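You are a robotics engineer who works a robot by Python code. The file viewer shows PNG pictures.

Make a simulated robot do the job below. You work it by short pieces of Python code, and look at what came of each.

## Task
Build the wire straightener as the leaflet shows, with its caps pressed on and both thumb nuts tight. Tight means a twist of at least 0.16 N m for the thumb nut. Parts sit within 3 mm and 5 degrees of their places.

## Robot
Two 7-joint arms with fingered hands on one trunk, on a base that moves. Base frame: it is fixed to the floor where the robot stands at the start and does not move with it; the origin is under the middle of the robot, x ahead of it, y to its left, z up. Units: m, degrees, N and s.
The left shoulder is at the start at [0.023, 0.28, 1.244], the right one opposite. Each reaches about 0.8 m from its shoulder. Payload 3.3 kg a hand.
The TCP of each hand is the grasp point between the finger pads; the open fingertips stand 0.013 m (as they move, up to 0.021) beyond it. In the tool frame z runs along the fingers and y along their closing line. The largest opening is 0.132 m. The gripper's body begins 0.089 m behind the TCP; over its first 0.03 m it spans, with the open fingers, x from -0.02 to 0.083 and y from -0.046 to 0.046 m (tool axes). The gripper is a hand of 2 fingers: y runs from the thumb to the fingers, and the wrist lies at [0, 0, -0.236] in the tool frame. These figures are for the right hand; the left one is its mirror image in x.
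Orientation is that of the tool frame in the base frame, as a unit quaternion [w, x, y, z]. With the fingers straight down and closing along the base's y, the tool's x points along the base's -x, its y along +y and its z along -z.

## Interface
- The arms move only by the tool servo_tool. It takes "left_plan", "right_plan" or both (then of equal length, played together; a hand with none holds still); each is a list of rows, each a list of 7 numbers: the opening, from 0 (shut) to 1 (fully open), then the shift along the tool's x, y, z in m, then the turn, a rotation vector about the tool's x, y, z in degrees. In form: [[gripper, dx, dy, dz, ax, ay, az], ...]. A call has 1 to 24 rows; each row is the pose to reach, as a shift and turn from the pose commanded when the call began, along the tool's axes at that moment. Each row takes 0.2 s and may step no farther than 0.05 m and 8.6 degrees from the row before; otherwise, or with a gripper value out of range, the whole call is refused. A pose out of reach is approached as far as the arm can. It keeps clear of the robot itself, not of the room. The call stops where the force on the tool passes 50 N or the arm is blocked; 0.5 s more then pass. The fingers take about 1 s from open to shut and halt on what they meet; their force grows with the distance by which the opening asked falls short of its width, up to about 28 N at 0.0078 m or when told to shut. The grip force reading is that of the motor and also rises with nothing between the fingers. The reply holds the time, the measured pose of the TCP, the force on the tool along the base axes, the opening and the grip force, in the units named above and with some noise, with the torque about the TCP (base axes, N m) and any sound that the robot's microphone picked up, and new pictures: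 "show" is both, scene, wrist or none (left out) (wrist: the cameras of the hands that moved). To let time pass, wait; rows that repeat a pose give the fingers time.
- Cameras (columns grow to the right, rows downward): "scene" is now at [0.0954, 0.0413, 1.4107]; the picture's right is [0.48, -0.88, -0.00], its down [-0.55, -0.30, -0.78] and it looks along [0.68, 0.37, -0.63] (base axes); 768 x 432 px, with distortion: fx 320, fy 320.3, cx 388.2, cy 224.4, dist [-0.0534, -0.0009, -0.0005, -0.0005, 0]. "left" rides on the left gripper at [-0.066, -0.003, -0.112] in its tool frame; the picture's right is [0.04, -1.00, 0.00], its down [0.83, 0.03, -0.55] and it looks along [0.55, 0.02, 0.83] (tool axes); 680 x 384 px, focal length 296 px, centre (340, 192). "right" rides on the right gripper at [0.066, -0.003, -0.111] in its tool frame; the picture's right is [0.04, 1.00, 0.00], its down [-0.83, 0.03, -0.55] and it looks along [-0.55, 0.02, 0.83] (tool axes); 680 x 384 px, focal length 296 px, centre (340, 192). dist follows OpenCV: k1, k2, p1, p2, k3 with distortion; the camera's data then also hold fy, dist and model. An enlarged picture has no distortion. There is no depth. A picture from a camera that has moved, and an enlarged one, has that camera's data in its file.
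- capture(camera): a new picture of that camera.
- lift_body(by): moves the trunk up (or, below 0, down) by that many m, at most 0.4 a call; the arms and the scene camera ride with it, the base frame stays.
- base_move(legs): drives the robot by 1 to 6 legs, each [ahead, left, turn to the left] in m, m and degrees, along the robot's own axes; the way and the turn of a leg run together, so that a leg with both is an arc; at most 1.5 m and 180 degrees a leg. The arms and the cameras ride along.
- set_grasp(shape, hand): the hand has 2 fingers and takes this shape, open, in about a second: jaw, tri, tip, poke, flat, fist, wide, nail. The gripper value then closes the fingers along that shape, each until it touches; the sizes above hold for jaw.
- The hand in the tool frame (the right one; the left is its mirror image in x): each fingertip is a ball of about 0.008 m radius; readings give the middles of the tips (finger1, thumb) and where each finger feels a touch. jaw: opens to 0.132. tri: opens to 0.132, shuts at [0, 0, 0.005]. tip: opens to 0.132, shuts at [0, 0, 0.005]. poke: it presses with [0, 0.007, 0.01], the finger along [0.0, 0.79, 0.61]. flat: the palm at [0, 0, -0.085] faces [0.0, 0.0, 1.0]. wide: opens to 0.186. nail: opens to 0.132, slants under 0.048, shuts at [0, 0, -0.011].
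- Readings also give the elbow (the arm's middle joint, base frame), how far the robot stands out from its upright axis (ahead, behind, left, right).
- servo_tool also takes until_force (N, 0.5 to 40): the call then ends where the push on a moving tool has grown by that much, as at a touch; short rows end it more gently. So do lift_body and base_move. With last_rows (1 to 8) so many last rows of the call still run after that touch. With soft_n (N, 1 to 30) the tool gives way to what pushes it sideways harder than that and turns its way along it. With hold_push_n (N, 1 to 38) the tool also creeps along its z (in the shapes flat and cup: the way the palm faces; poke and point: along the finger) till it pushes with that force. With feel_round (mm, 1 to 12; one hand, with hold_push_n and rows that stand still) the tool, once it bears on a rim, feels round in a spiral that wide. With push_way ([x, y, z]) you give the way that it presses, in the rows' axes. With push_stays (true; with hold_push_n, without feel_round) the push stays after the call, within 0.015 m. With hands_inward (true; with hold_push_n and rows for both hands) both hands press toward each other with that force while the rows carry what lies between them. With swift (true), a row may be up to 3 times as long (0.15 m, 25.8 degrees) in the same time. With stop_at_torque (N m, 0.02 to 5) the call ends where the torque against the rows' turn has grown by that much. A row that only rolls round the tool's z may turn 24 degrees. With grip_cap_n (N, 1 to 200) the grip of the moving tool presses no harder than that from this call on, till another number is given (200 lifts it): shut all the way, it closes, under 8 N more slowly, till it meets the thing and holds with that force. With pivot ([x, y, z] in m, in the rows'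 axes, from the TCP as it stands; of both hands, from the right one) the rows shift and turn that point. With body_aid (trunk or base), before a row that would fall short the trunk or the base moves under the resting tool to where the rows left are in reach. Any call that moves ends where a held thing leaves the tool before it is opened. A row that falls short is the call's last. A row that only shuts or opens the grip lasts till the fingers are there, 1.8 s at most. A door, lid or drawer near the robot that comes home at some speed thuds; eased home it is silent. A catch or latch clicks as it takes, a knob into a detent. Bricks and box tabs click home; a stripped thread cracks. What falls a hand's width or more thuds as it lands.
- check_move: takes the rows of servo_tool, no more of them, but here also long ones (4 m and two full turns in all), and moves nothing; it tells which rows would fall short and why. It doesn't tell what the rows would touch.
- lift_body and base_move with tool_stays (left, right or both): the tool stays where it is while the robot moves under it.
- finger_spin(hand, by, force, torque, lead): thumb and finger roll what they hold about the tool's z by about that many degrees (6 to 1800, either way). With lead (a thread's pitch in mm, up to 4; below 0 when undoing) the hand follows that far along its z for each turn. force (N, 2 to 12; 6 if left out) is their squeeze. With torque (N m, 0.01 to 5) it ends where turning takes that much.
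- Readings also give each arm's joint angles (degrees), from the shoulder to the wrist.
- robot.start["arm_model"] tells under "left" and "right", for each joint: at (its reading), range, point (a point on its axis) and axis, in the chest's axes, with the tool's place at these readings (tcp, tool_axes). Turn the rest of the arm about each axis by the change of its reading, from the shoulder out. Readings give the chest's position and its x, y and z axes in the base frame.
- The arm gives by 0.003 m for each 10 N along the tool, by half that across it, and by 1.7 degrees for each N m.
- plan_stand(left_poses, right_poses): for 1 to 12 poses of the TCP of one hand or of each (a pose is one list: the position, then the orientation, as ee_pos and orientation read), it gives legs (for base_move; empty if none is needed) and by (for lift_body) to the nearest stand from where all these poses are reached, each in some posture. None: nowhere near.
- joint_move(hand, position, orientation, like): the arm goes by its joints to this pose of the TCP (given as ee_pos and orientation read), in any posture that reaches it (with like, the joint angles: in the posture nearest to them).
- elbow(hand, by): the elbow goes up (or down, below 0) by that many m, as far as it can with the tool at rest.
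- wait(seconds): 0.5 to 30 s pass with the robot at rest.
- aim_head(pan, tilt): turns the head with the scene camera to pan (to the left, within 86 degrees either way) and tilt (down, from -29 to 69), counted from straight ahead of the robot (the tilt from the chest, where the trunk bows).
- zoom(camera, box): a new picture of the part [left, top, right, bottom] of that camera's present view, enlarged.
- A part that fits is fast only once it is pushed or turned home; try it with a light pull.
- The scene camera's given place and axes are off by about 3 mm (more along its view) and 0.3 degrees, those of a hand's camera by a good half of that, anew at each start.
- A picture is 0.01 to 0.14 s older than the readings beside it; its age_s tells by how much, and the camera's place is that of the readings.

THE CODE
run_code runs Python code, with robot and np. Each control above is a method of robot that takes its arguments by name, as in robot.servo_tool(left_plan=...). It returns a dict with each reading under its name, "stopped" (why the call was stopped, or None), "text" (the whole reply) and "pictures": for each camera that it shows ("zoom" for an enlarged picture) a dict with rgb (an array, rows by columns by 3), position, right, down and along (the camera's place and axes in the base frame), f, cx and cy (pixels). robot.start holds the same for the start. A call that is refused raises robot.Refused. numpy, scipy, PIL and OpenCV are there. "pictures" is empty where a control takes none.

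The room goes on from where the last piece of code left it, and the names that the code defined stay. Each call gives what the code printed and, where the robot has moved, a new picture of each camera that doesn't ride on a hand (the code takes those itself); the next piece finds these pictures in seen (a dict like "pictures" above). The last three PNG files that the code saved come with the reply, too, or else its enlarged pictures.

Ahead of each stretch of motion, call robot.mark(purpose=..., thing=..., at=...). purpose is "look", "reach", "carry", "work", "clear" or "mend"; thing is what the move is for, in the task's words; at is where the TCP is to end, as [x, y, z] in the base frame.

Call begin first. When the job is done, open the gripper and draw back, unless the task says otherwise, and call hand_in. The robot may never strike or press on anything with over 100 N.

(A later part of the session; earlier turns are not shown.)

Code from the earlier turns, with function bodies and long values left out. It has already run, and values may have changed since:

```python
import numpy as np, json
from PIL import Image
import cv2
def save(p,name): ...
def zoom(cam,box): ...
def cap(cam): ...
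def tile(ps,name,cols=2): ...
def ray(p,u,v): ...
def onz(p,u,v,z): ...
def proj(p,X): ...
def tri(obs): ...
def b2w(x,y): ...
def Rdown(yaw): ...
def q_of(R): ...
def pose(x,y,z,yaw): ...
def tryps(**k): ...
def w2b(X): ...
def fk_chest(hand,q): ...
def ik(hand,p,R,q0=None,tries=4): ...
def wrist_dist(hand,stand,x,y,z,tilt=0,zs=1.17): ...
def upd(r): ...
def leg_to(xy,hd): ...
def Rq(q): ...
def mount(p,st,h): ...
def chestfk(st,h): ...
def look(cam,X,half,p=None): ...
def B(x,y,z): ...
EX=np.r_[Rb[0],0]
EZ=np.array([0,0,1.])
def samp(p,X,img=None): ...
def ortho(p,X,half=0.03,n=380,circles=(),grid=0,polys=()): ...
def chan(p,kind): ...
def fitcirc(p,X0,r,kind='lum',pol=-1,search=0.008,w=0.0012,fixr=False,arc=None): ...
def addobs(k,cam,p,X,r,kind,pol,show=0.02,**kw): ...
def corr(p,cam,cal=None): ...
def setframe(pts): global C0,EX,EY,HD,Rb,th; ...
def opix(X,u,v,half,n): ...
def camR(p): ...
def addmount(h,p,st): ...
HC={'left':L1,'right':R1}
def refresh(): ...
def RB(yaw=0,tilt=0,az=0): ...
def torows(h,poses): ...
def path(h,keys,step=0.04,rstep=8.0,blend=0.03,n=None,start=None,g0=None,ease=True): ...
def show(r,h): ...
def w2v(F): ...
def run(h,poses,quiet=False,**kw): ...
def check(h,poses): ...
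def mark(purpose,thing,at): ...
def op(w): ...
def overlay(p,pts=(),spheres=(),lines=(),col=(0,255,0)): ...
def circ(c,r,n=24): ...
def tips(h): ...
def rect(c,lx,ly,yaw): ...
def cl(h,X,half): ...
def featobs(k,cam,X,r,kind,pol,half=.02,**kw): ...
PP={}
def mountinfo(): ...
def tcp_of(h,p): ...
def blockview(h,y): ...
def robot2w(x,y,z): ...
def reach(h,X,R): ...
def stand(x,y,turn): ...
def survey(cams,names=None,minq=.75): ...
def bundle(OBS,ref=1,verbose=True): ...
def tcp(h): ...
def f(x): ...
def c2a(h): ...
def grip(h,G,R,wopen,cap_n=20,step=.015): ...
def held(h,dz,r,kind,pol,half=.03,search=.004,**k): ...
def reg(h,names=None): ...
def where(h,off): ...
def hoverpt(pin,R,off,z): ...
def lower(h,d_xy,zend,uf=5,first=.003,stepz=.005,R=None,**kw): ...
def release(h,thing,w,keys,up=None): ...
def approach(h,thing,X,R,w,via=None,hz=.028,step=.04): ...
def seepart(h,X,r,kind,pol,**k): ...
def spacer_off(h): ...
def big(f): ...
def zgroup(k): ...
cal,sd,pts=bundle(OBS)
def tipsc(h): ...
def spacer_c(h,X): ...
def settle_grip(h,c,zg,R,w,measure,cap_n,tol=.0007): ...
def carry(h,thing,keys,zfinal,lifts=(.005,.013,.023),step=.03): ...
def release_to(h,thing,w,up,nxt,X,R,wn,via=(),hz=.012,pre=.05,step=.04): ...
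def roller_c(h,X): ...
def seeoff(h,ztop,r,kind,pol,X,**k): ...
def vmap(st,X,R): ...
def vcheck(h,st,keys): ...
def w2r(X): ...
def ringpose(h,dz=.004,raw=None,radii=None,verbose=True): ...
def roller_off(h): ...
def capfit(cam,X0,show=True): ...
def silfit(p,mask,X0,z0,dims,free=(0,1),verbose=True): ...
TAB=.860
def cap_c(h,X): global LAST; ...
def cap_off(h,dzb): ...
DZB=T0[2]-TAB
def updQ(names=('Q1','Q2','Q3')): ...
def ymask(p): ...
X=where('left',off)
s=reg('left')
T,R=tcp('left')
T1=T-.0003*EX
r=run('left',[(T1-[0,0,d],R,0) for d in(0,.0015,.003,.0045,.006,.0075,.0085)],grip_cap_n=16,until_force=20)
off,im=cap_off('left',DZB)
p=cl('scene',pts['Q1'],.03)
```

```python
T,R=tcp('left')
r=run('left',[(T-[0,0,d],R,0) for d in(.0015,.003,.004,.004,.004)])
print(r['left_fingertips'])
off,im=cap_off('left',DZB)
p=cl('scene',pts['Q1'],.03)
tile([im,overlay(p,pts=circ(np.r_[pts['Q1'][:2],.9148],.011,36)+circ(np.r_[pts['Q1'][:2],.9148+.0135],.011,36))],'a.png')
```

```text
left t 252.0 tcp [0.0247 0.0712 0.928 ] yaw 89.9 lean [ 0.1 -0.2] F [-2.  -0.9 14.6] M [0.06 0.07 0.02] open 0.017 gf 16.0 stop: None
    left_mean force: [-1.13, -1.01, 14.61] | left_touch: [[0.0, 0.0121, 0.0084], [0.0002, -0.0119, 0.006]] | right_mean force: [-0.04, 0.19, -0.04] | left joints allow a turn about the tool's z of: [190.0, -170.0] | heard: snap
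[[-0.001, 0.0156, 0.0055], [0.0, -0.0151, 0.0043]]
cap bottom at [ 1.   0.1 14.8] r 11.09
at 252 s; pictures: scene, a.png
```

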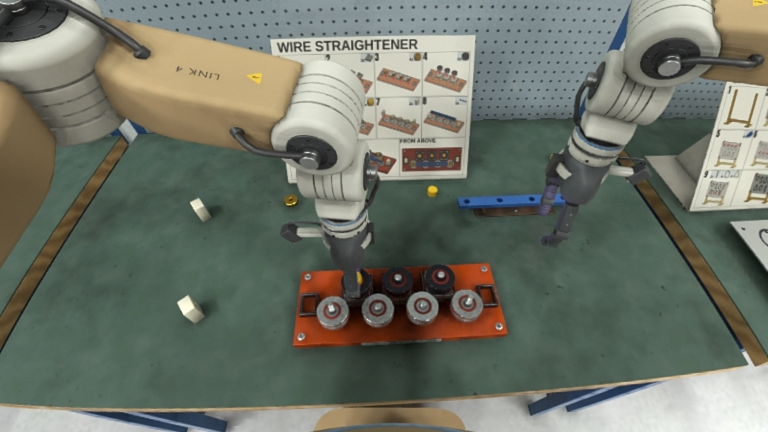

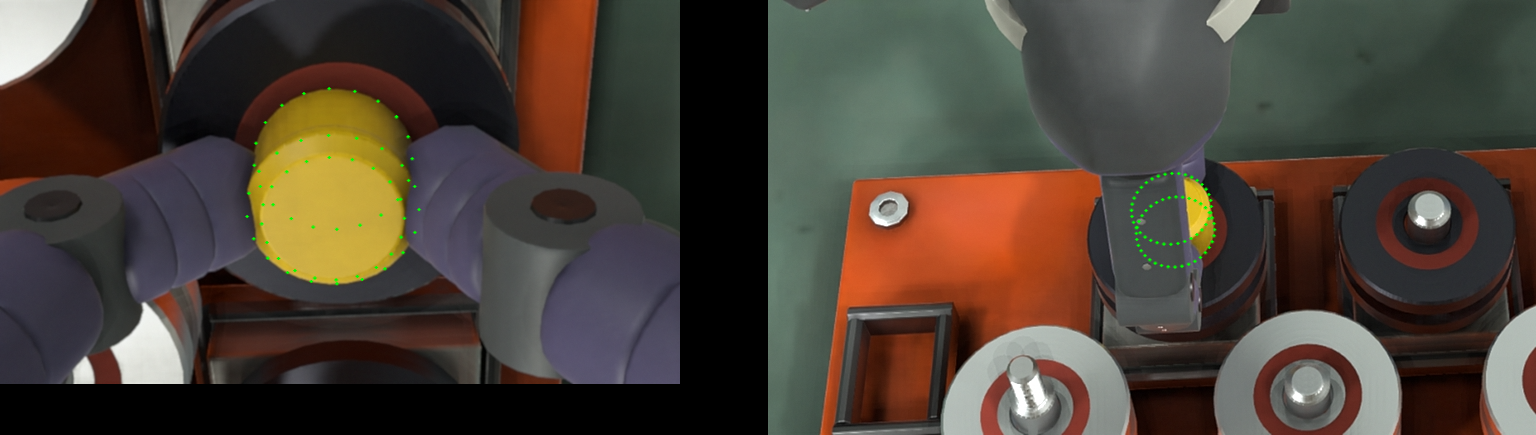

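```python
def unload_release(h,thing,F,w,keys,up):
    """the command lies F*0.3 mm under the measured pose while pressing"""
    T,R=tcp(h);s=np.array([0,0,max(F,0)*.0003]);mark('clear',thing,keys[-1][0])
    ps=[(T+s,R,0),(T+s,R,op(w))]+[(p+s,Rr,g) for p,Rr,g in path(h,[(np.r_[T[:2],up],None,op(w))]+keys,g0=op(w),blend=.015)]
    c=robot.check_move(**{h+'_plan':torows(h,ps[:24])})
    if 'every row' not in c['text']: print(len(ps),c['text']);return None
    return run(h,ps)
r=unload_release('left','cap',14.6,.034,[(B(.07,.22,.995),RB(90),op(.05))],.975)
for k,X in(('cap2',B(.3625,-.4225,.87)),('cap3',B(.262,-.093,.87))):
    raw=look('scene',X,.025);p=corr(raw,'scene');x,M=silfit(p,ymask(p),X,TAB,[.011,.0157,.002],free=(0,1,3,4));PP[k]=np.r_[x[:2],.8747]
for st in[(-.30,-.16,35),(-.305,-.17,33),(-.30,-.14,37)]:
    vcheck('right',st,[(B(.30,-.36,.94),RB(60)),(PP['cap2']+[0,0,.05],RB(50)),(PP['cap2'],RB(50)),(PP['cap2']+[0,0,.04],RB(50)),(B(.10,-.10,.96),RB(90)),(B(.024,-.072,.96),RB(90)),(B(.024,-.072,.925),RB(90)),(PP['cap3']+[0,0,.05],RB(35)),(PP['cap3'],RB(35)),(B(.024,0,.96),RB(90)),(B(.024,0,.925),RB(90))])
tile([cl('scene',B(0,.05,.92),.05)],'a.png')
```

```text
left t 255.4 tcp [0.068  0.2217 0.9939] yaw 89.8 lean [0.1 0.1] F [ 1.3 -0.1 -1.2] M [-0.01 -0.01  0.04] open 0.05 gf 0.1 stop: None
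    left joints allow a turn about the tool's z of: [170.0, -180.0]
sil [ 0.2278 -0.6268  0.86  ] [256.73   3.15   2.  ] med 1.31
sil [ 0.2679 -0.0959  0.86  ] [11.24 15.16  2.  ] med 0.25
(-0.3, -0.16, 35) right hand would fall short: row 2, 3, 4, 5 (row 2: joint 3, 5 at its end (1 is at the shoulder); short by 0.122 m and 4.0 degrees; another posture of the arm reaches the
(-0.305, -0.17, 33) right hand would fall short: row 2, 5, 6, 7, 8, 9, 10, 11 (row 2: joint 3, 5 at its end (1 is at the shoulder); short by 0.07 m and 3.0 degrees; another posture of the ar
(-0.3, -0.14, 37) right hand would fall short: row 2, 3, 4, 5 (row 2: joint 3, 5 at its end (1 is at the shoulder); short by 0.167 m and 6.0 degrees; another posture of the arm reaches the
at 255 s; pictures: scene, a.png
```

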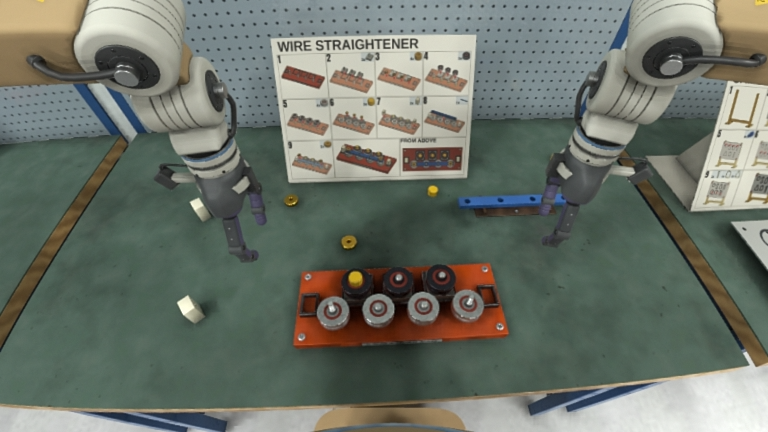

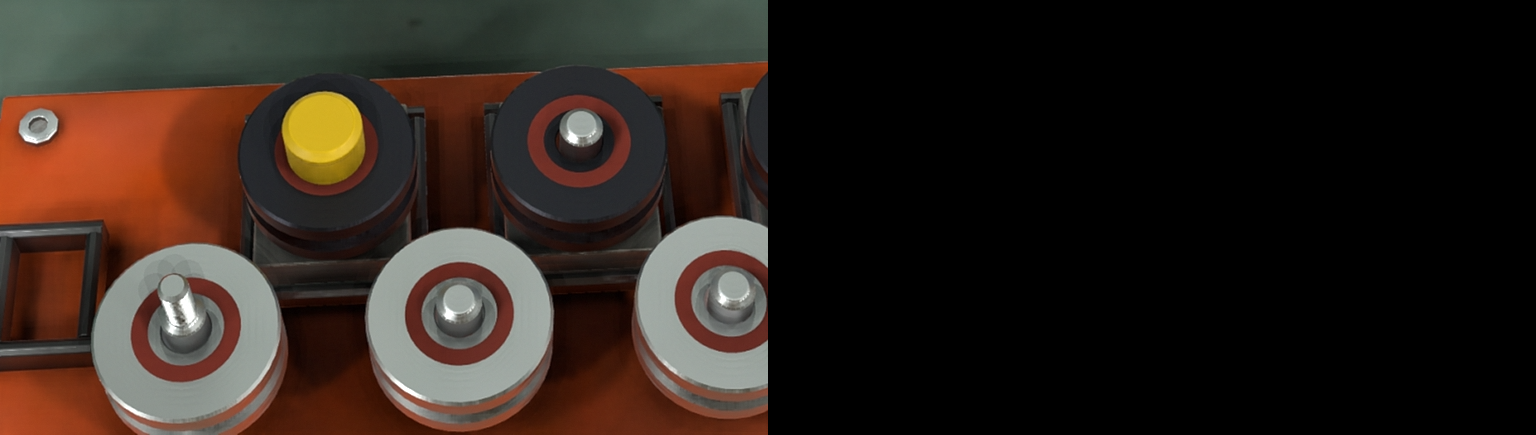

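```python
PP['cap2']=B(.3653,-.423,.8747)
for st in[(-.30,-.16,35),(-.305,-.17,33),(-.30,-.14,37)]:
    vcheck('right',st,[(B(.30,-.36,.93),RB(60)),(PP['cap2']+[0,0,.04],RB(50)),(PP['cap2'],RB(50)),(PP['cap2']+[0,0,.04],RB(50)),(B(.25,-.28,.945),RB(70)),(B(.10,-.10,.96),RB(90)),(B(.024,-.072,.96),RB(90)),(B(.024,-.072,.925),RB(90)),(PP['cap3']+[0,0,.05],RB(35)),(PP['cap3'],RB(35)),(B(.024,0,.96),RB(90)),(B(.024,0,.925),RB(90))])
```

```text
(-0.3, -0.16, 35) every row is in reach
(-0.305, -0.17, 33) every row is in reach
(-0.3, -0.14, 37) every row is in reach
at 255 s; pictures: scene
```

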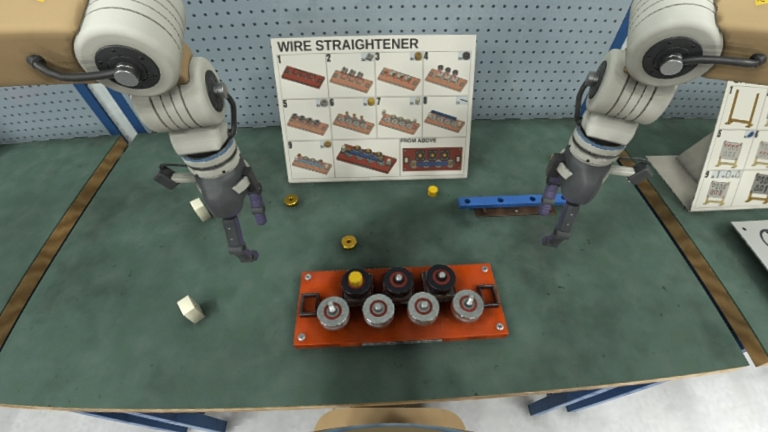

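```python
G=PP['cap2'];mark('reach','cap',G)
r=stand(-.302,-.155,35)
raw=look('scene',G-[0,0,.005],.025);p=corr(raw,'scene');x,M=silfit(p,ymask(p),G-[0,0,.005],TAB,[.011,.0157,.002],free=(0,1,3,4))
if np.linalg.norm(x[:2]-G[:2])<.008: G=np.r_[x[:2],.8747]
updQ(('Q2','Q3'))
r=approach('right','cap',G,RB(60),.042,via=[(B(.29,-.32,.945),RB(75),op(.042))],hz=.012)
if r:
    c=cap_c('right',G);tile([LAST,HC['right']],'a.png')
```

```text
stand [-0.3044 -0.1596] 35.0 t 257.7 None
sil [ 0.3678 -0.4243  0.86  ] [11.13 15.22  2.  ] med 0.25
Q2 [0.  0.1 0. ] 4.02 0.85; Q3 [0.2 0.  0. ] 4.03 0.81; base [-0.6  0.6  0. ]
right t 260.8 tcp [ 0.3694 -0.4245  0.8858] yaw 60.0 lean [-0.1  0.1] F [-0.4  0.3  0.6] M [-0.01 -0.02  0.03] open 0.0412 gf 0.0 stop: None
    right joints allow a turn about the tool's z of: [230.0, -150.0]
sil [ 0.3685 -0.4229  0.86  ] [10.96 15.79  2.  ] med 0.42
cap from TCP [-1.   1.5  9.8]
at 261 s; pictures: scene, a.png
```

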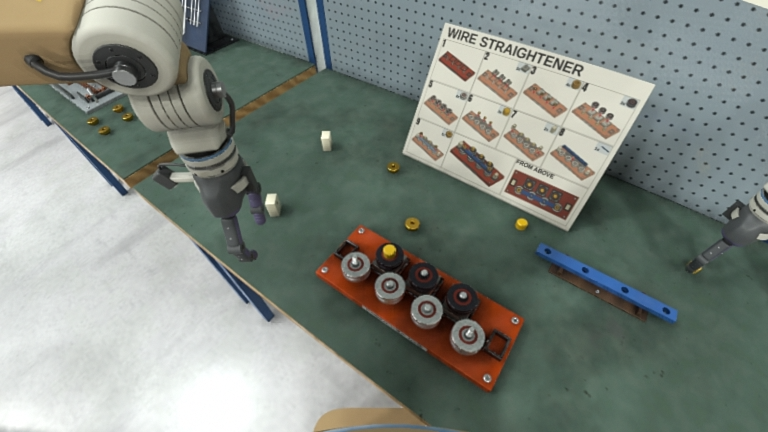

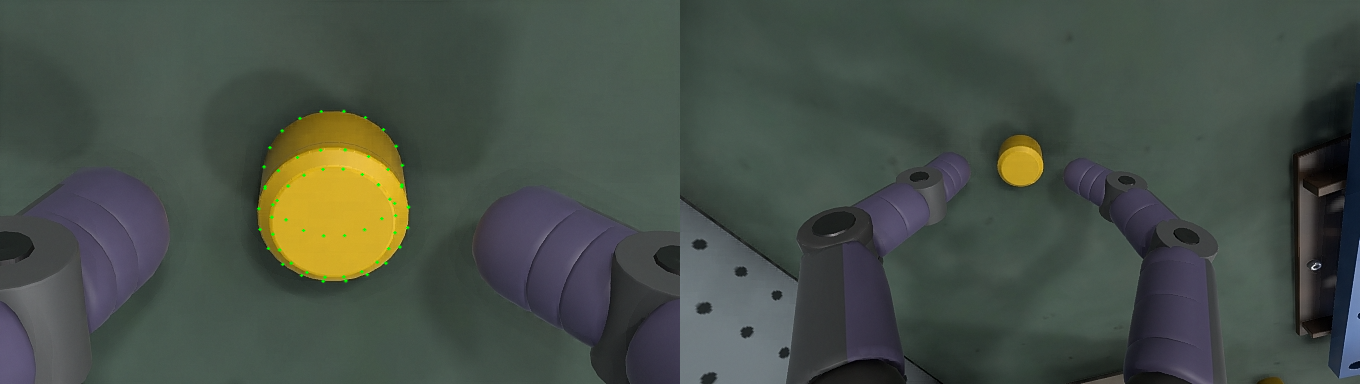

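```python
def cap_pick(h,c,R,pin):
    global DZB
    r=settle_grip(h,c,.8745,R,.034,cap_c,6)
    DZB=tcp(h)[0][2]-TAB;off,im1=cap_off(h,DZB)
    mark('carry','cap',np.r_[pts[pin][:2],.93])
    T,R=tcp(h);r=run(h,[(T+[0,0,d],R,0) for d in(.003,.008,.014)])
    off2,im2=cap_off(h,DZB);return (not r['stopped']) and np.abs(off2-off).max()<.001,off2,im2
def cap_carry(h,pin,off,via):
    H=hoverpt(pin,RB(90),off,.946)
    ps=path(h,via+[(H+.03*EX+[0,0,.012],RB(90),0),(H,None,0)],step=.026)
    c_=check(h,ps)
    if 'every row' not in c_['text']: return None
    r=run(h,ps)
    if r['stopped']: return None
    off,im=cap_off(h,DZB);X=where(h,off);print('error',w2v(X-pts[pin])*1e3);tile([im,HC[h]],'a.png');return X
ok,off,im=cap_pick('right',c,RB(60),'Q3');tile([im,HC['right']],'a.png')
if ok: X=cap_carry('right','Q3',off,[(B(.335,-.39,.925),RB(62),0),(B(.25,-.29,.95),RB(70),0)])
```

```text
sil [ 0.368  -0.4226  0.86  ] [11.03 15.49  2.  ] med 0.5
cap from TCP [-0.4 -1.  -1.8]
right t 262.4 tcp [ 0.3665 -0.4223  0.8752] yaw 60.0 lean [-0.1  0.1] F [ 0.8 -0.2  0. ] M [ 0.01 -0.01 -0.02] open 0.0175 gf 6.1 stop: None
    left_mean force: [-0.08, 0.3, 0.08] | right_mean force: [0.49, -0.08, 1.09] | right_touch: [[-0.0006, 0.0106, 0.0066], [0.0005, -0.0114, 0.0051]] | right joints allow a turn about the tool's z of: [230.0, -150.0]
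cap bottom at [-0.4 -0.6 15.2] r 10.9
right t 263.6 tcp [ 0.3669 -0.4229  0.8884] yaw 60.0 lean [-0.1 -0. ] F [ 0.1 -0.1  0.2] M [0.01 0.01 0.03] open 0.0186 gf 6.5 stop: None
    right_touch: [[0.0006, 0.0098, 0.0044], [0.0004, -0.0108, 0.0034]] | right joints allow a turn about the tool's z of: [240.0, -150.0]
cap bottom at [-1.2 -0.8 15.2] r 11.03
21 rows: every row is in reach
right fingertips at the last pose, as now bent (base frame): [[0.545, 0.281, 0.94], [0.568, 0.303, 0.941]]
right t 268.8 tcp [ 0.0232 -0.0731  0.9441] yaw 89.8 lean [ 0.2 -0.1] F [ 0.1 -0.2 -0.2] M [0.01 0.03 0.02] open 0.0185 gf 5.9 stop: None
    right_touch: [[-0.0002, 0.0093, 0.004], [0.0003, -0.0112, 0.0028]] | right joints allow a turn about the tool's z of: [120.0, -230.0]
cap bottom at [-1.6 -0.9 15.2] r 11.05
reg [ 0.4  0.9 -0.8] [('P4', [0.8, 0.8]), ('Q2', [0.3, -0.2]), ('sBL', [0.4, -0.7])]
error [-0.0322 -0.5538  4.5025]
at 269 s; pictures: scene, a.png
```

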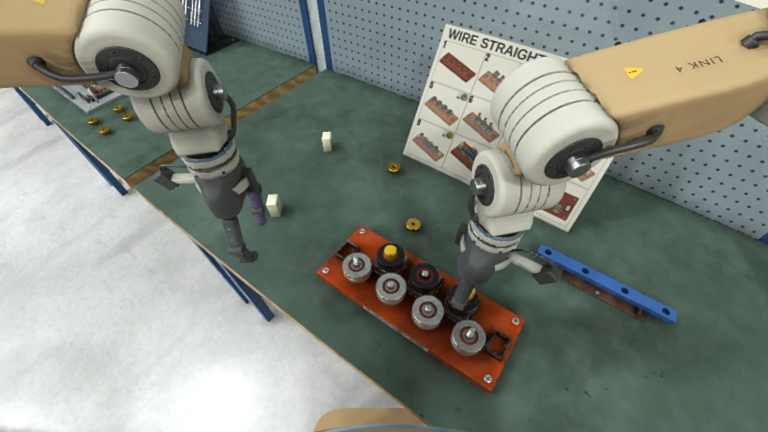

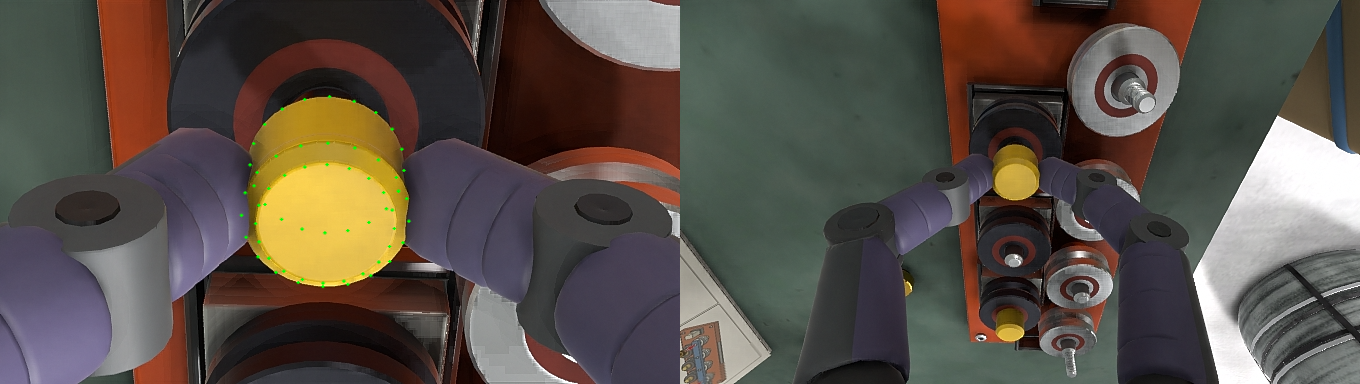

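```python
def cap_seat(h,pin,X):
    r=lower(h,pts[pin]-X,.9295,uf=4,first=.002,stepz=.003)
    T,R=tcp(h);zb=T[2]-DZB;print('cap bottom z',round(zb,4))
    if zb>.921: return None
    mark('work','cap',np.r_[T[:2],.9148+DZB])
    D=max(zb-.9148,0)+.001+.0052
    ds=np.linspace(0,D,6)
    r=run(h,[(T-[0,0,d],R,0) for d in list(ds)+[D,D]],grip_cap_n=16)
    return r
r=cap_seat('right','Q3',X)
off,im=cap_off('right',DZB);tile([im,cl('scene',pts['Q3'],.03)],'a.png')
```

```text
right t 270.3 tcp [ 0.0239 -0.0726  0.9309] yaw 89.8 lean [ 0.2 -0. ] F [-1.2  1.1  0. ] M [0.04 0.02 0.01] open 0.0184 gf 6.1 stop: None
    right_touch: [[-0.0003, 0.0099, 0.0042], [-0.0005, -0.0108, 0.0033]] | right joints allow a turn about the tool's z of: [130.0, -230.0]
cap bottom z 0.9157
right t 271.9 tcp [ 0.0239 -0.0725  0.9272] yaw 89.9 lean [0.3 0. ] F [ 0.8  0.6 11.8] M [-0.05 -0.05 -0.01] open 0.0188 gf 15.9 stop: None
    left_mean force: [0.05, -0.11, 0.06] | right_mean force: [-0.19, 1.38, 11.8] | right_touch: [[-0.0004, 0.0103, 0.0045], [0.0004, -0.0125, 0.0066]] | right joints allow a turn about the tool's z of: [130.0, -230.0]
cap bottom at [-3.2 -1.  15.2] r 11.08
at 272 s; pictures: scene, a.png
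```

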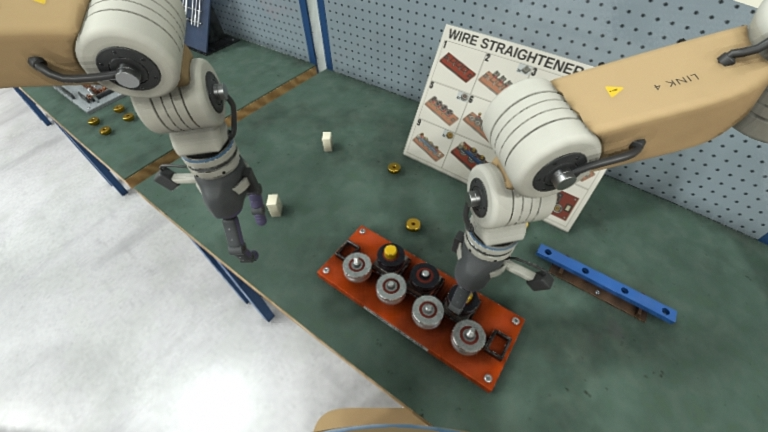

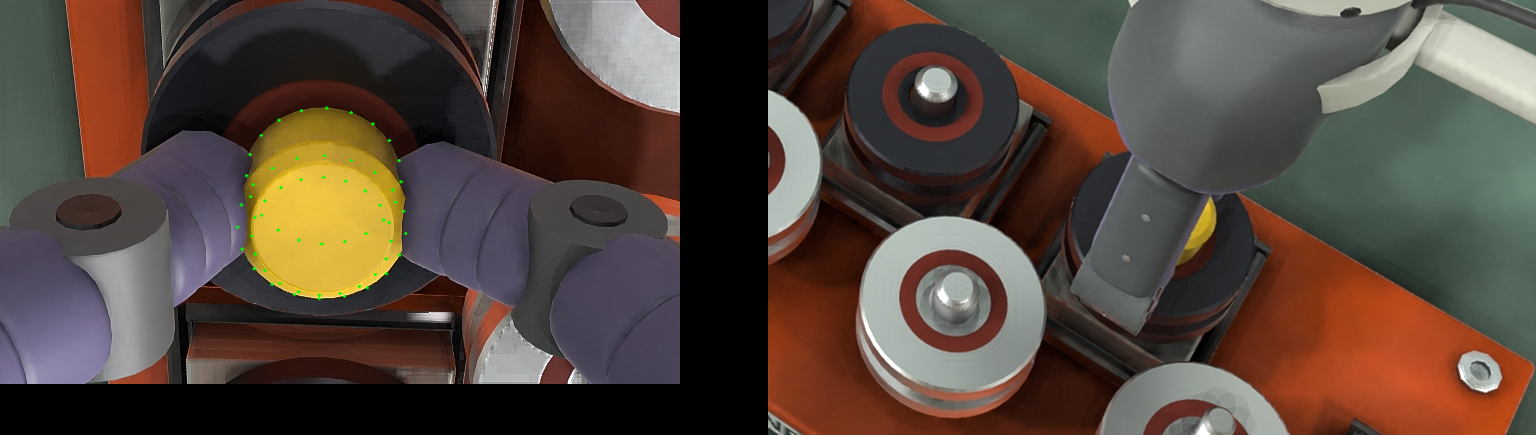

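```python
T,R=tcp_of('right',HC['right']);s=reg('right');print(w2b(T-s),w2b(pts['Q3']))
raw=look('right',T-[0,0,.008],.028,HC['right']);p=corr(raw,'right')
zc=.9148+s[2]
c1,r1,q1=fitcirc(p,np.r_[(pts['Q3']+s)[:2],zc],.0145,'red',-1,search=0,fixr=True,arc=(-145,-35));print('ring',(R.inv().apply(c1-T)*1e3).round(1),q1)
def cyl(cb,n,R_=.011,H=.0155,ch=.002):
    a=np.cross(n,EX);a/=np.linalg.norm(a);b=np.cross(n,a);D=np.array([np.cos(t)*a+np.sin(t)*b for t in np.linspace(0,2*np.pi,36,endpoint=False)])
    return list(cb+R_*D)+list(cb+n*(H-ch)+R_*D)+list(cb+n*H+(R_-ch)*D)
big=cv2.resize(overlay(p,pts=circ(c1,.01445,48)+circ(c1,.024,64)),None,fx=2,fy=2,interpolation=cv2.INTER_CUBIC)
Image.fromarray(big).save('a.png')
```

```text
reg [1.2 1.3 0.6] [('P4', [1.1, 1.4]), ('Q2', [1.2, 2.0]), ('sBL', [1.3, 3.0])]
[ 0.0226 -0.0732  0.9272] [ 0.024  -0.0718  0.9248]
ring [-1.2 -1.7 12.4] 1.0
at 272 s; pictures: a.png
```

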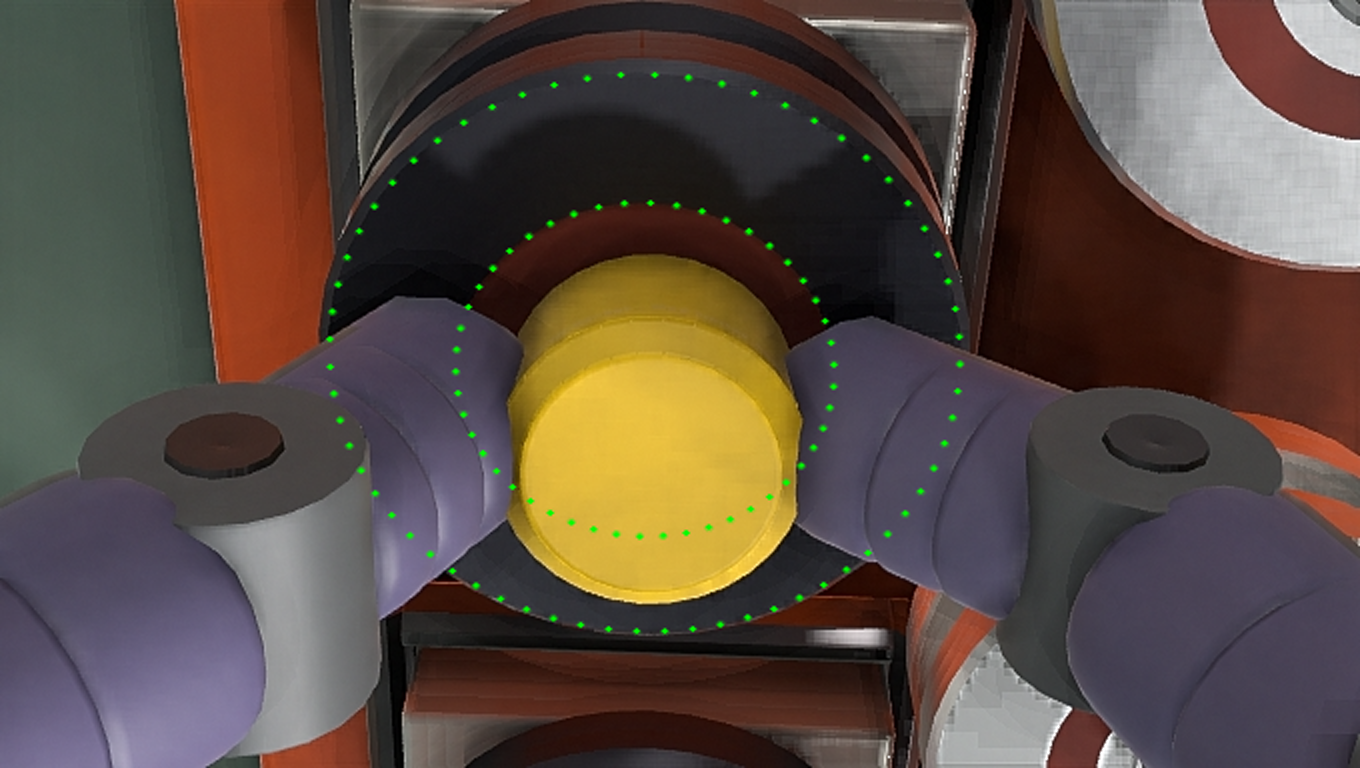

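```python
T,R=tcp('right');mark('mend','cap',T)
s_=np.array([0,0,.0036])
r=run('right',[(T+s_,R,0),(T+s_+[0,0,.001],R,op(.032))])
def capstate(h,pin):
    T,R=tcp_of(h,HC[h]);s=reg(h);raw=look(h,T-[0,0,.008],.028,HC[h]);p=corr(raw,h)
    c0=np.r_[(pts[pin]+s)[:2],.9148+s[2]];ph=cl('scene',pts[pin],.03)
    print('pin from TCP',(R.inv().apply(c0-T)*1e3).round(1))
    x,M=silfit(p,ymask(p),c0+[0,0,.008],c0[2],[.011,.0155,.002],free=(0,1,2),verbose=False);print('cap bottom from pin seat',(w2v(x[:3]-c0)*1e3).round(1))
    tile([overlay(p,pts=cyl(c0,EZ)+circ(c0,.01445,48)),overlay(ph,pts=cyl(np.r_[pts[pin][:2],.9148],EZ))],'a.png');return c0-s,x[:3]-s
c0,cb=capstate('right','Q3')
```

```text
right t 273.4 tcp [ 0.0233 -0.0733  0.9279] yaw 89.8 lean [0.2 0. ] F [-0.2  0.6  1.4] M [-0.04  0.04 -0.03] open 0.0324 gf 0.1 stop: None
    right_touch: [[0.0, 0.0221, 0.0141], -] | right joints allow a turn about the tool's z of: [130.0, -230.0]
reg [ 1.2 -0.2 -0.4] [('P4', [1.4, -0.3]), ('Q2', [1.2, -0.6]), ('sBL', [1.3, -1.1])]
pin from TCP [-1.7 -1.7 13.3]
cap bottom from pin seat [-0.4  0.4 -1.1]
at 273 s; pictures: scene, a.png
```

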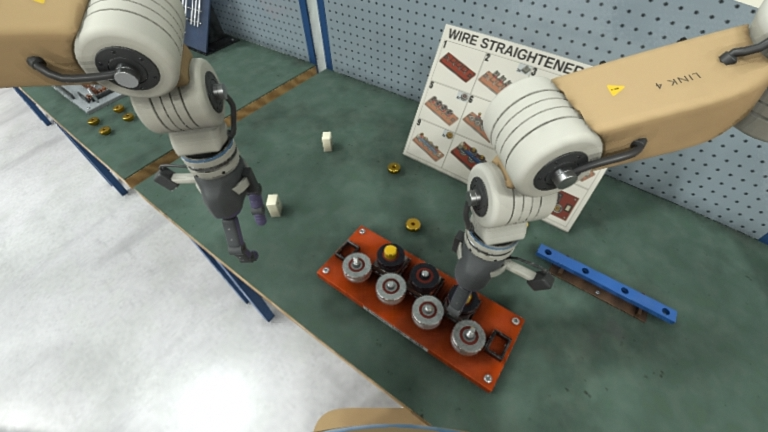

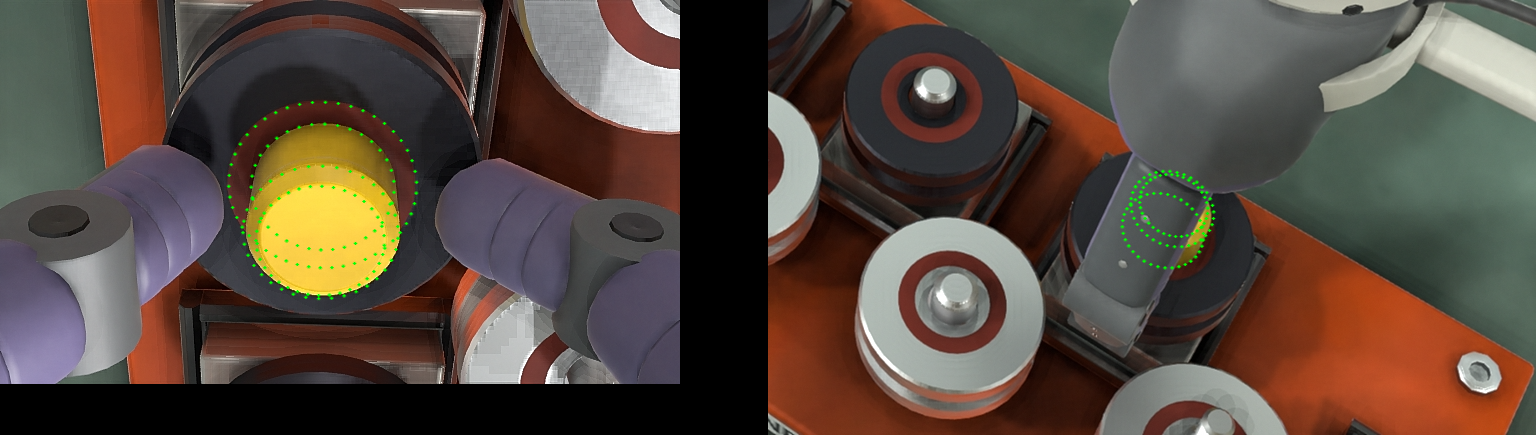

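```python
def cap_press(h,pin,cb,D=.0062):
    T,R=tcp(h);Tc=tcp_of(h,HC[h])[0]-reg(h)
    G=T+np.r_[(cb-Tc)[:2],.9303-Tc[2]];print('shift',(R.inv().apply(G-T)*1e3).round(1))
    mark('work','cap',G-[0,0,.001])
    r=run(h,[(G,R,op(.032)),(G,R,0)],grip_cap_n=16);off,im=cap_off(h,.0157)
    return r,off,im
T,R=tcp('right');cb_=np.r_[(c0[:2]+cb[:2])/2,0]
r,off,im=cap_press('right','Q3',cb_);tile([im],'a.png')
if abs(off[0])<.0011:
    T,R=tcp('right');r=run('right',[(T-[0,0,d],R,0) for d in(.002,.004,.0055,.0062,.0062,.0062)])
    off,im2=cap_off('right',.0157);tile([im,im2],'a.png')
```

```text
reg [ 1.2 -0.2 -0.4] [('P4', [1.4, -0.3]), ('sBL', [1.3, -1.1])]
shift [-1.8 -1.6 -2.2]
right t 274.8 tcp [ 0.0242 -0.0708  0.9293] yaw 89.9 lean [ 0.2 -0. ] F [ 0.4 -0.1  0.5] M [-0.01 -0.01  0.  ] open 0.0163 gf 16.3 stop: None
    right_touch: [[-0.0005, 0.0104, 0.0047], [-0.0003, -0.0104, 0.0035]] | right joints allow a turn about the tool's z of: [130.0, -230.0]
cap bottom at [-0.5  0.1 15.7] r 10.94
right t 276.1 tcp [ 0.024  -0.0711  0.9264] yaw 89.9 lean [0.2 0.1] F [-0.6 -0.7 12.4] M [-0.04  0.04  0.03] open 0.018 gf 16.4 stop: None
    left_mean force: [0.39, -0.52, -0.24] | right_mean force: [0.02, -1.06, 11.27] | right_touch: [[-0.0001, 0.0108, 0.006], [0.0007, -0.012, 0.0051]] | right joints allow a turn about the tool's z of: [130.0, -230.0] | heard: snap
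cap bottom at [-1.6 -0.2 15.7] r 11.12
at 276 s; pictures: scene, a.png
```

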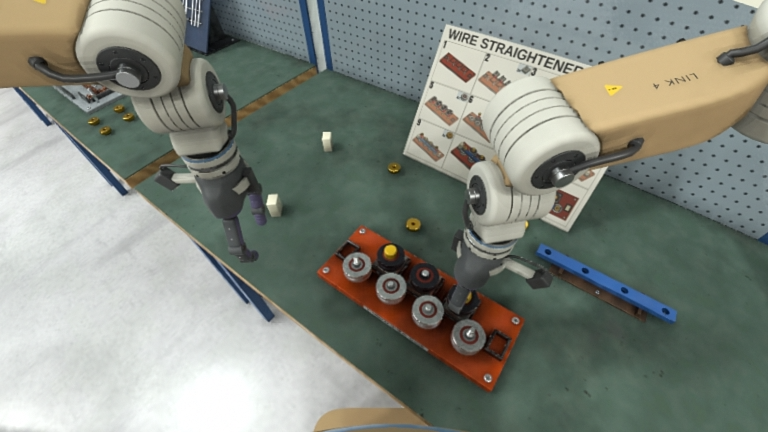

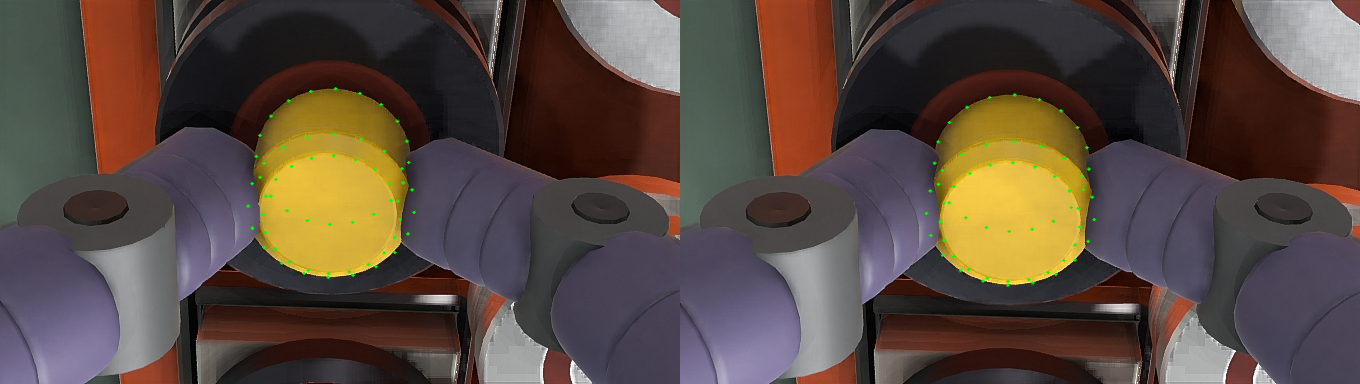

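```python
G=PP['cap3'].copy();G[2]=.8745
T,R=tcp('right');s_=np.array([0,0,.0045]);mark('clear','cap',T+[0,0,.04])
r=run('right',[(T+s_,R,0),(T+s_,R,op(.034)),(T+s_+[0,0,.012],R,op(.036)),(T+s_+[0,0,.03],R,op(.038))])
r=approach('right','cap',G,RB(12),.042,via=[(B(.06,-.075,.968),RB(80),op(.04)),(B(.22,-.095,.945),RB(15),op(.042))],hz=.012)
if r:
    c=cap_c('right',G);tile([LAST,HC['right'],cl('scene',B(0,-.03,.92),.05)],'a.png')
```

```text
right t 278.0 tcp [ 0.0247 -0.0712  0.9581] yaw 89.9 lean [0.2 0.1] F [-0.1  0.7  0. ] M [-0.02 -0.01 -0.02] open 0.039 gf 0.0 stop: None
    right joints allow a turn about the tool's z of: [120.0, -230.0]
right t 281.5 tcp [ 0.2671 -0.0945  0.8863] yaw 12.1 lean [-0.  -0.1] F [0.5 0.5 0.1] M [-0.01 -0.02  0.01] open 0.0423 gf 0.0 stop: None
    right joints allow a turn about the tool's z of: [120.0, -250.0]
sil [ 0.267 -0.095  0.86 ] [11.21 14.46  2.  ] med 0.51
cap from TCP [ 0.3 -0.4 10.3]
at 282 s; pictures: scene, a.png
```

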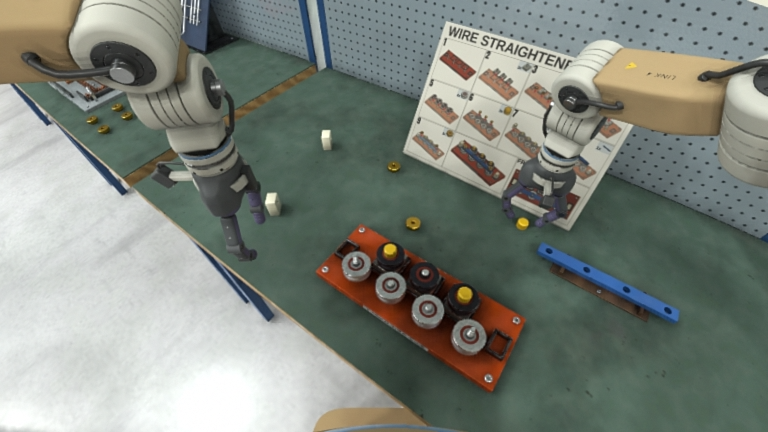

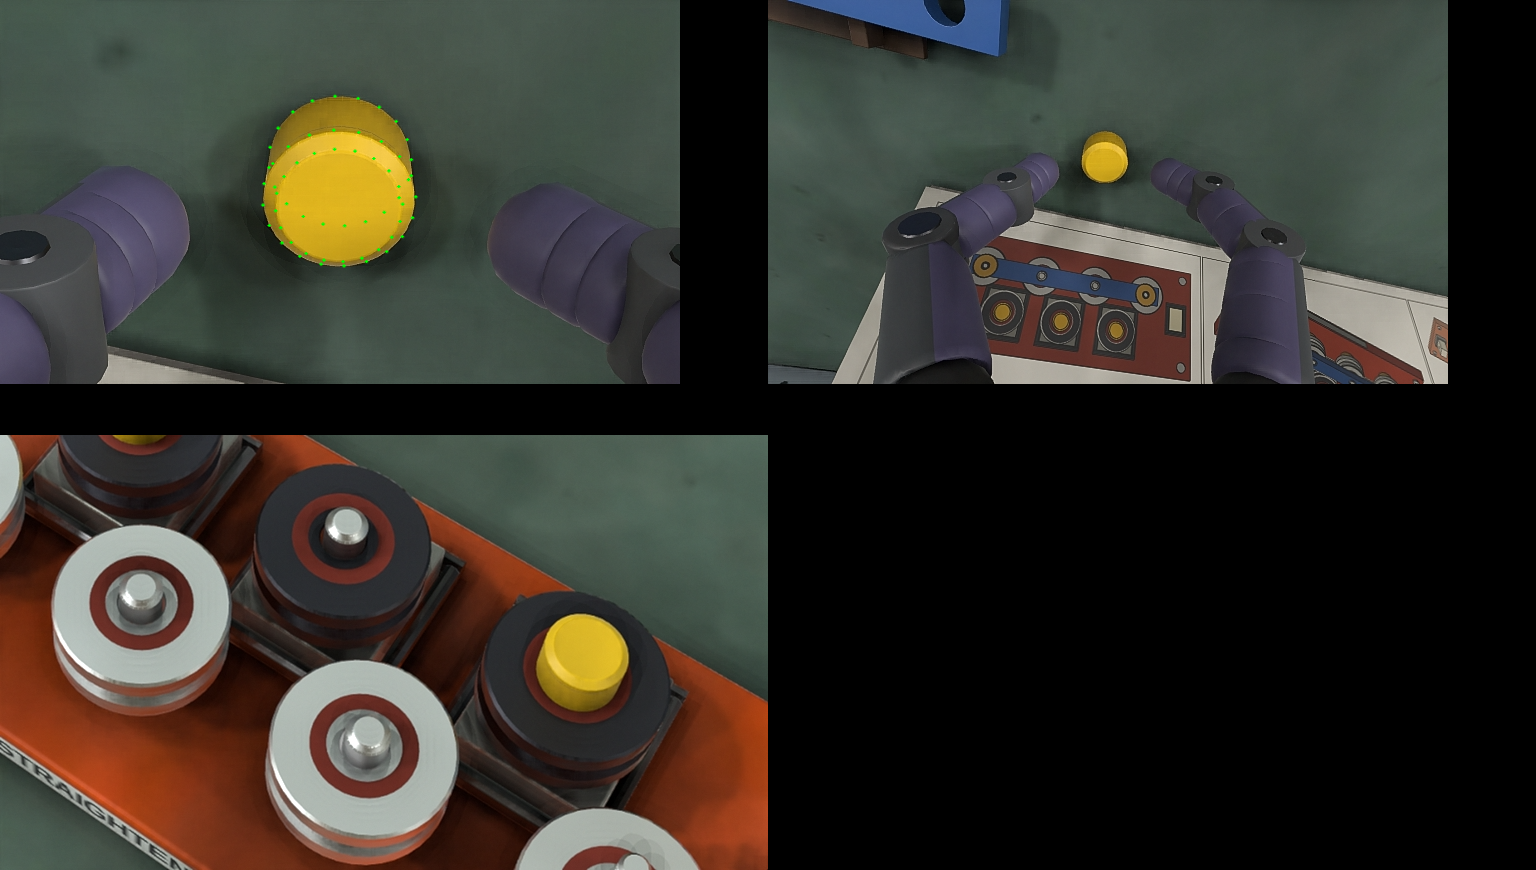

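```python
def cap_pick(h,c,R,pin):
    global DZB
    r=settle_grip(h,c,.876,R,.034,cap_c,6,tol=.0005)
    DZB=tcp(h)[0][2]-TAB;off,im1=cap_off(h,DZB)
    mark('carry','cap',np.r_[pts[pin][:2],.93])
    T,R=tcp(h);r=run(h,[(T+[0,0,d],R,0) for d in(.003,.008,.014)])
    off2,im2=cap_off(h,DZB);return (not r['stopped']) and np.abs(off2-off).max()<.001,off2,im2
updQ(('Q2',))
ok,off,im=cap_pick('right',c,RB(12),'Q2');tile([im,HC['right']],'a.png')
if ok: X=cap_carry('right','Q2',off,[(B(.24,-.08,.93),RB(18),0)])
```

```text
Q2 [-0. -0.  0.] 4.04 0.86; base [-0.5  0.4  0. ]
sil [ 0.2676 -0.0962  0.86  ] [11.25 14.81  2.  ] med 0.74
cap from TCP [-0.6 -0.4  1.1]
trim [-0.6 -0.4  0. ] -1.1
right t 283.7 tcp [ 0.2685 -0.095   0.8754] yaw 12.1 lean [-0.  -0.1] F [0.1 0.  0.2] M [-0.01  0.04 -0.01] open 0.0186 gf 6.4 stop: None
    right_touch: [[-0.0003, 0.0104, 0.0038], [0.0008, -0.0109, 0.0036]] | right joints allow a turn about the tool's z of: [130.0, -250.0]
cap bottom at [ 0.5 -0.4 15.4] r 10.88
right t 284.7 tcp [ 0.268  -0.0957  0.8896] yaw 12.1 lean [-0.1 -0.1] F [ 0.4  0.4 -0.3] M [ 0.01  0.02 -0.01] open 0.0181 gf 6.3 stop: None
    right_touch: [[0.0001, 0.0108, 0.004], [0.0, -0.0112, 0.0046]] | right joints allow a turn about the tool's z of: [120.0, -250.0]
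cap bottom at [ 0.7 -0.1 15.4] r 10.77
14 rows: every row is in reach
right fingertips at the last pose, as now bent (base frame): [[0.492, 0.333, 0.941], [0.515, 0.357, 0.941]]
right t 288.0 tcp [0.022  0.0017 0.9459] yaw 89.9 lean [0.  0.2] F [ 1.1 -0.4 -0.5] M [ 0.    0.   -0.02] open 0.0179 gf 5.8 stop: None
    right_touch: [[0.0, 0.0109, 0.0039], [0.0002, -0.0107, 0.0038]] | right joints allow a turn about the tool's z of: [130.0, -180.0]
cap bottom at [ 0.5 -0.  15.4] r 10.79
reg [-0.3  0.4  0.1] [('P1', [-0.4, 0.4]), ('P3', [-0.3, 0.6]), ('sBL', [-0.2, 0.8])]
error [-1.4375 -0.0626  5.6239]
at 288 s; pictures: scene, a.png
```

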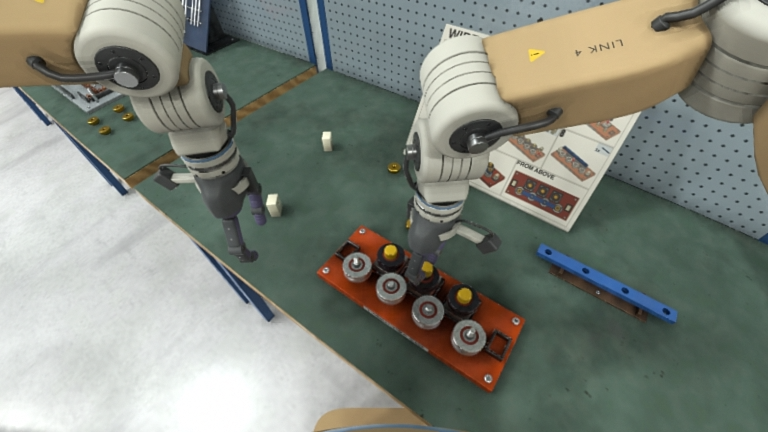

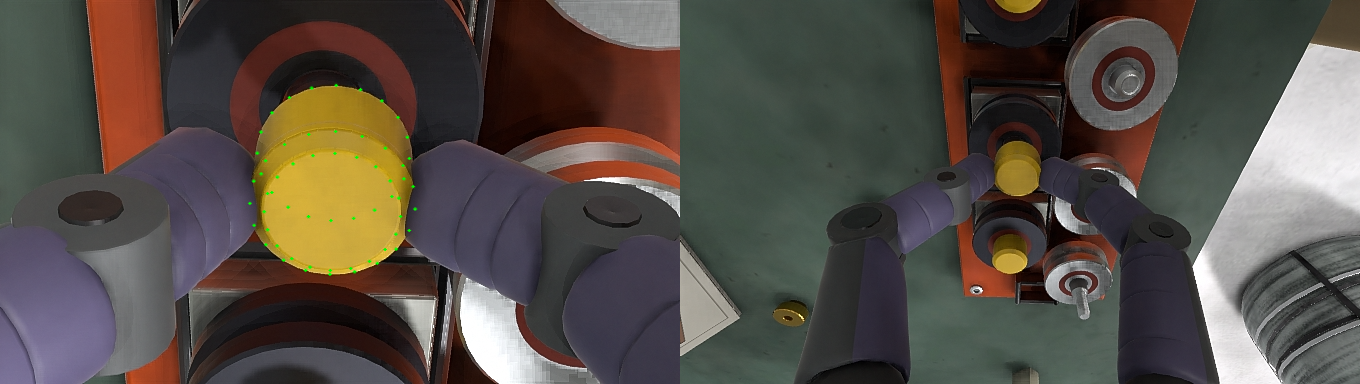

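```python
r=cap_seat('right','Q2',X)
off,im=cap_off('right',DZB);tile([im,cl('scene',pts['Q2'],.03)],'a.png')
```

```text
right t 289.7 tcp [0.0239 0.0027 0.9294] yaw 89.9 lean [-0.1  0.3] F [-0.1  0.4 -0.5] M [-0.01  0.01  0.01] open 0.0179 gf 6.3 stop: None
    right_touch: [[0.0001, 0.0101, 0.0036], [-0.0001, -0.0109, 0.005]] | right joints allow a turn about the tool's z of: [140.0, -170.0]
cap bottom z 0.914
right t 291.4 tcp [0.0233 0.0018 0.9274] yaw 89.9 lean [-0.2  0.3] F [-1.1 -0.4 12.1] M [-0.01  0.06 -0.01] open 0.0187 gf 16.3 stop: None
    left_mean force: [-0.17, -0.27, 0.13] | right_mean force: [0.2, -0.89, 11.06] | right_touch: [[0.0005, 0.0121, 0.0075], [0.0004, -0.0122, 0.0045]] | right joints allow a turn about the tool's z of: [140.0, -170.0] | heard: snap
cap bottom at [-0.4 -0.2 15.4] r 11.0
at 291 s; pictures: scene, a.png
```

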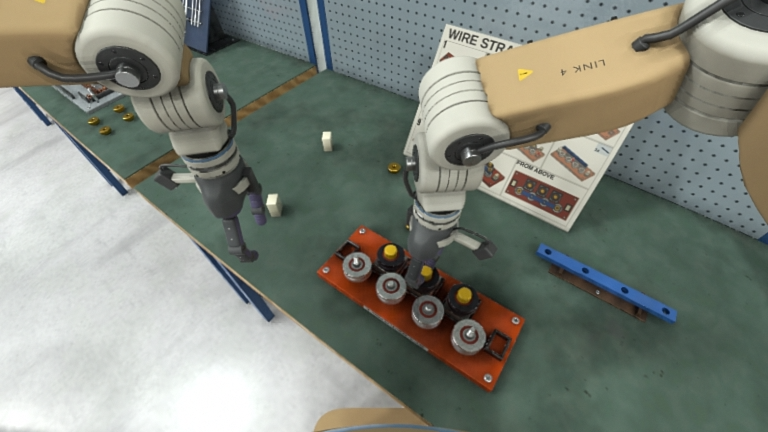

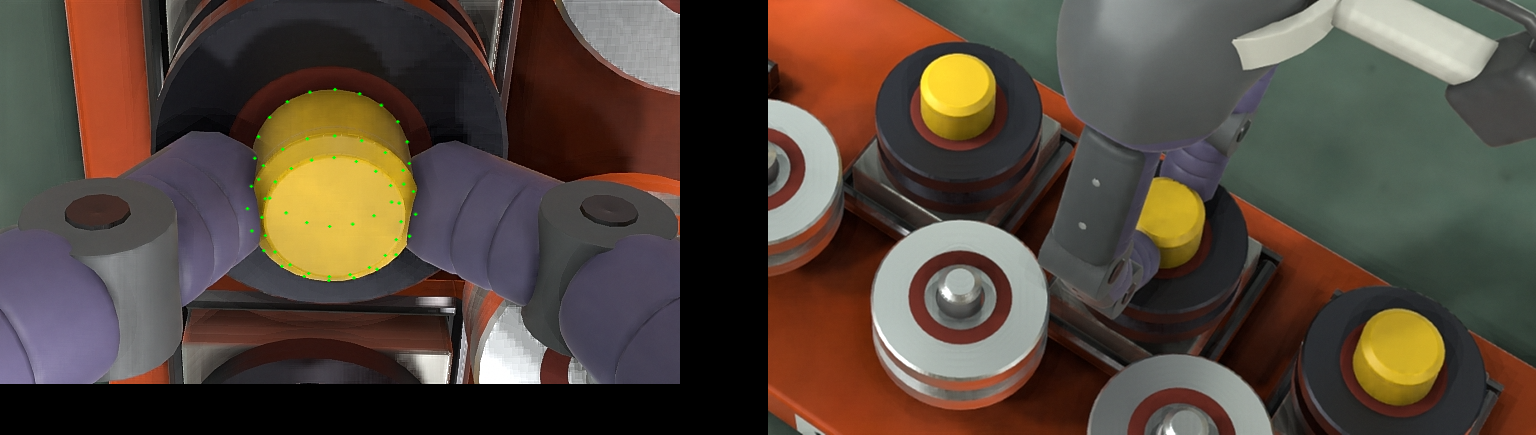

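```python
r=unload_release('right','cap',13,.034,[(B(.16,-.16,.99),RB(110),op(.045))],.972)
ga=look('scene',B(.225,.411,.88),.035);gb=look('scene',B(.0,.357,.88),.035)
print(proj(HC['left'],B(.225,.411,.88)),proj(HC['left'],B(.0,.357,.88)))
tile([ga,gb,HC['left'],zoom('scene',[490,160,580,230])],'a.png')
```

```text
right t 295.1 tcp [ 0.1609 -0.1605  0.9913] yaw 110.1 lean [ 0.2 -0.4] F [-0.5 -0.1 -0.7] M [ 0.   -0.01 -0.04] open 0.0444 gf 0.1 stop: None
    right joints allow a turn about the tool's z of: [170.0, -170.0]
[[781.1109 159.4184]] [[573.8555  46.6254]]
at 295 s; pictures: scene, a.png
```

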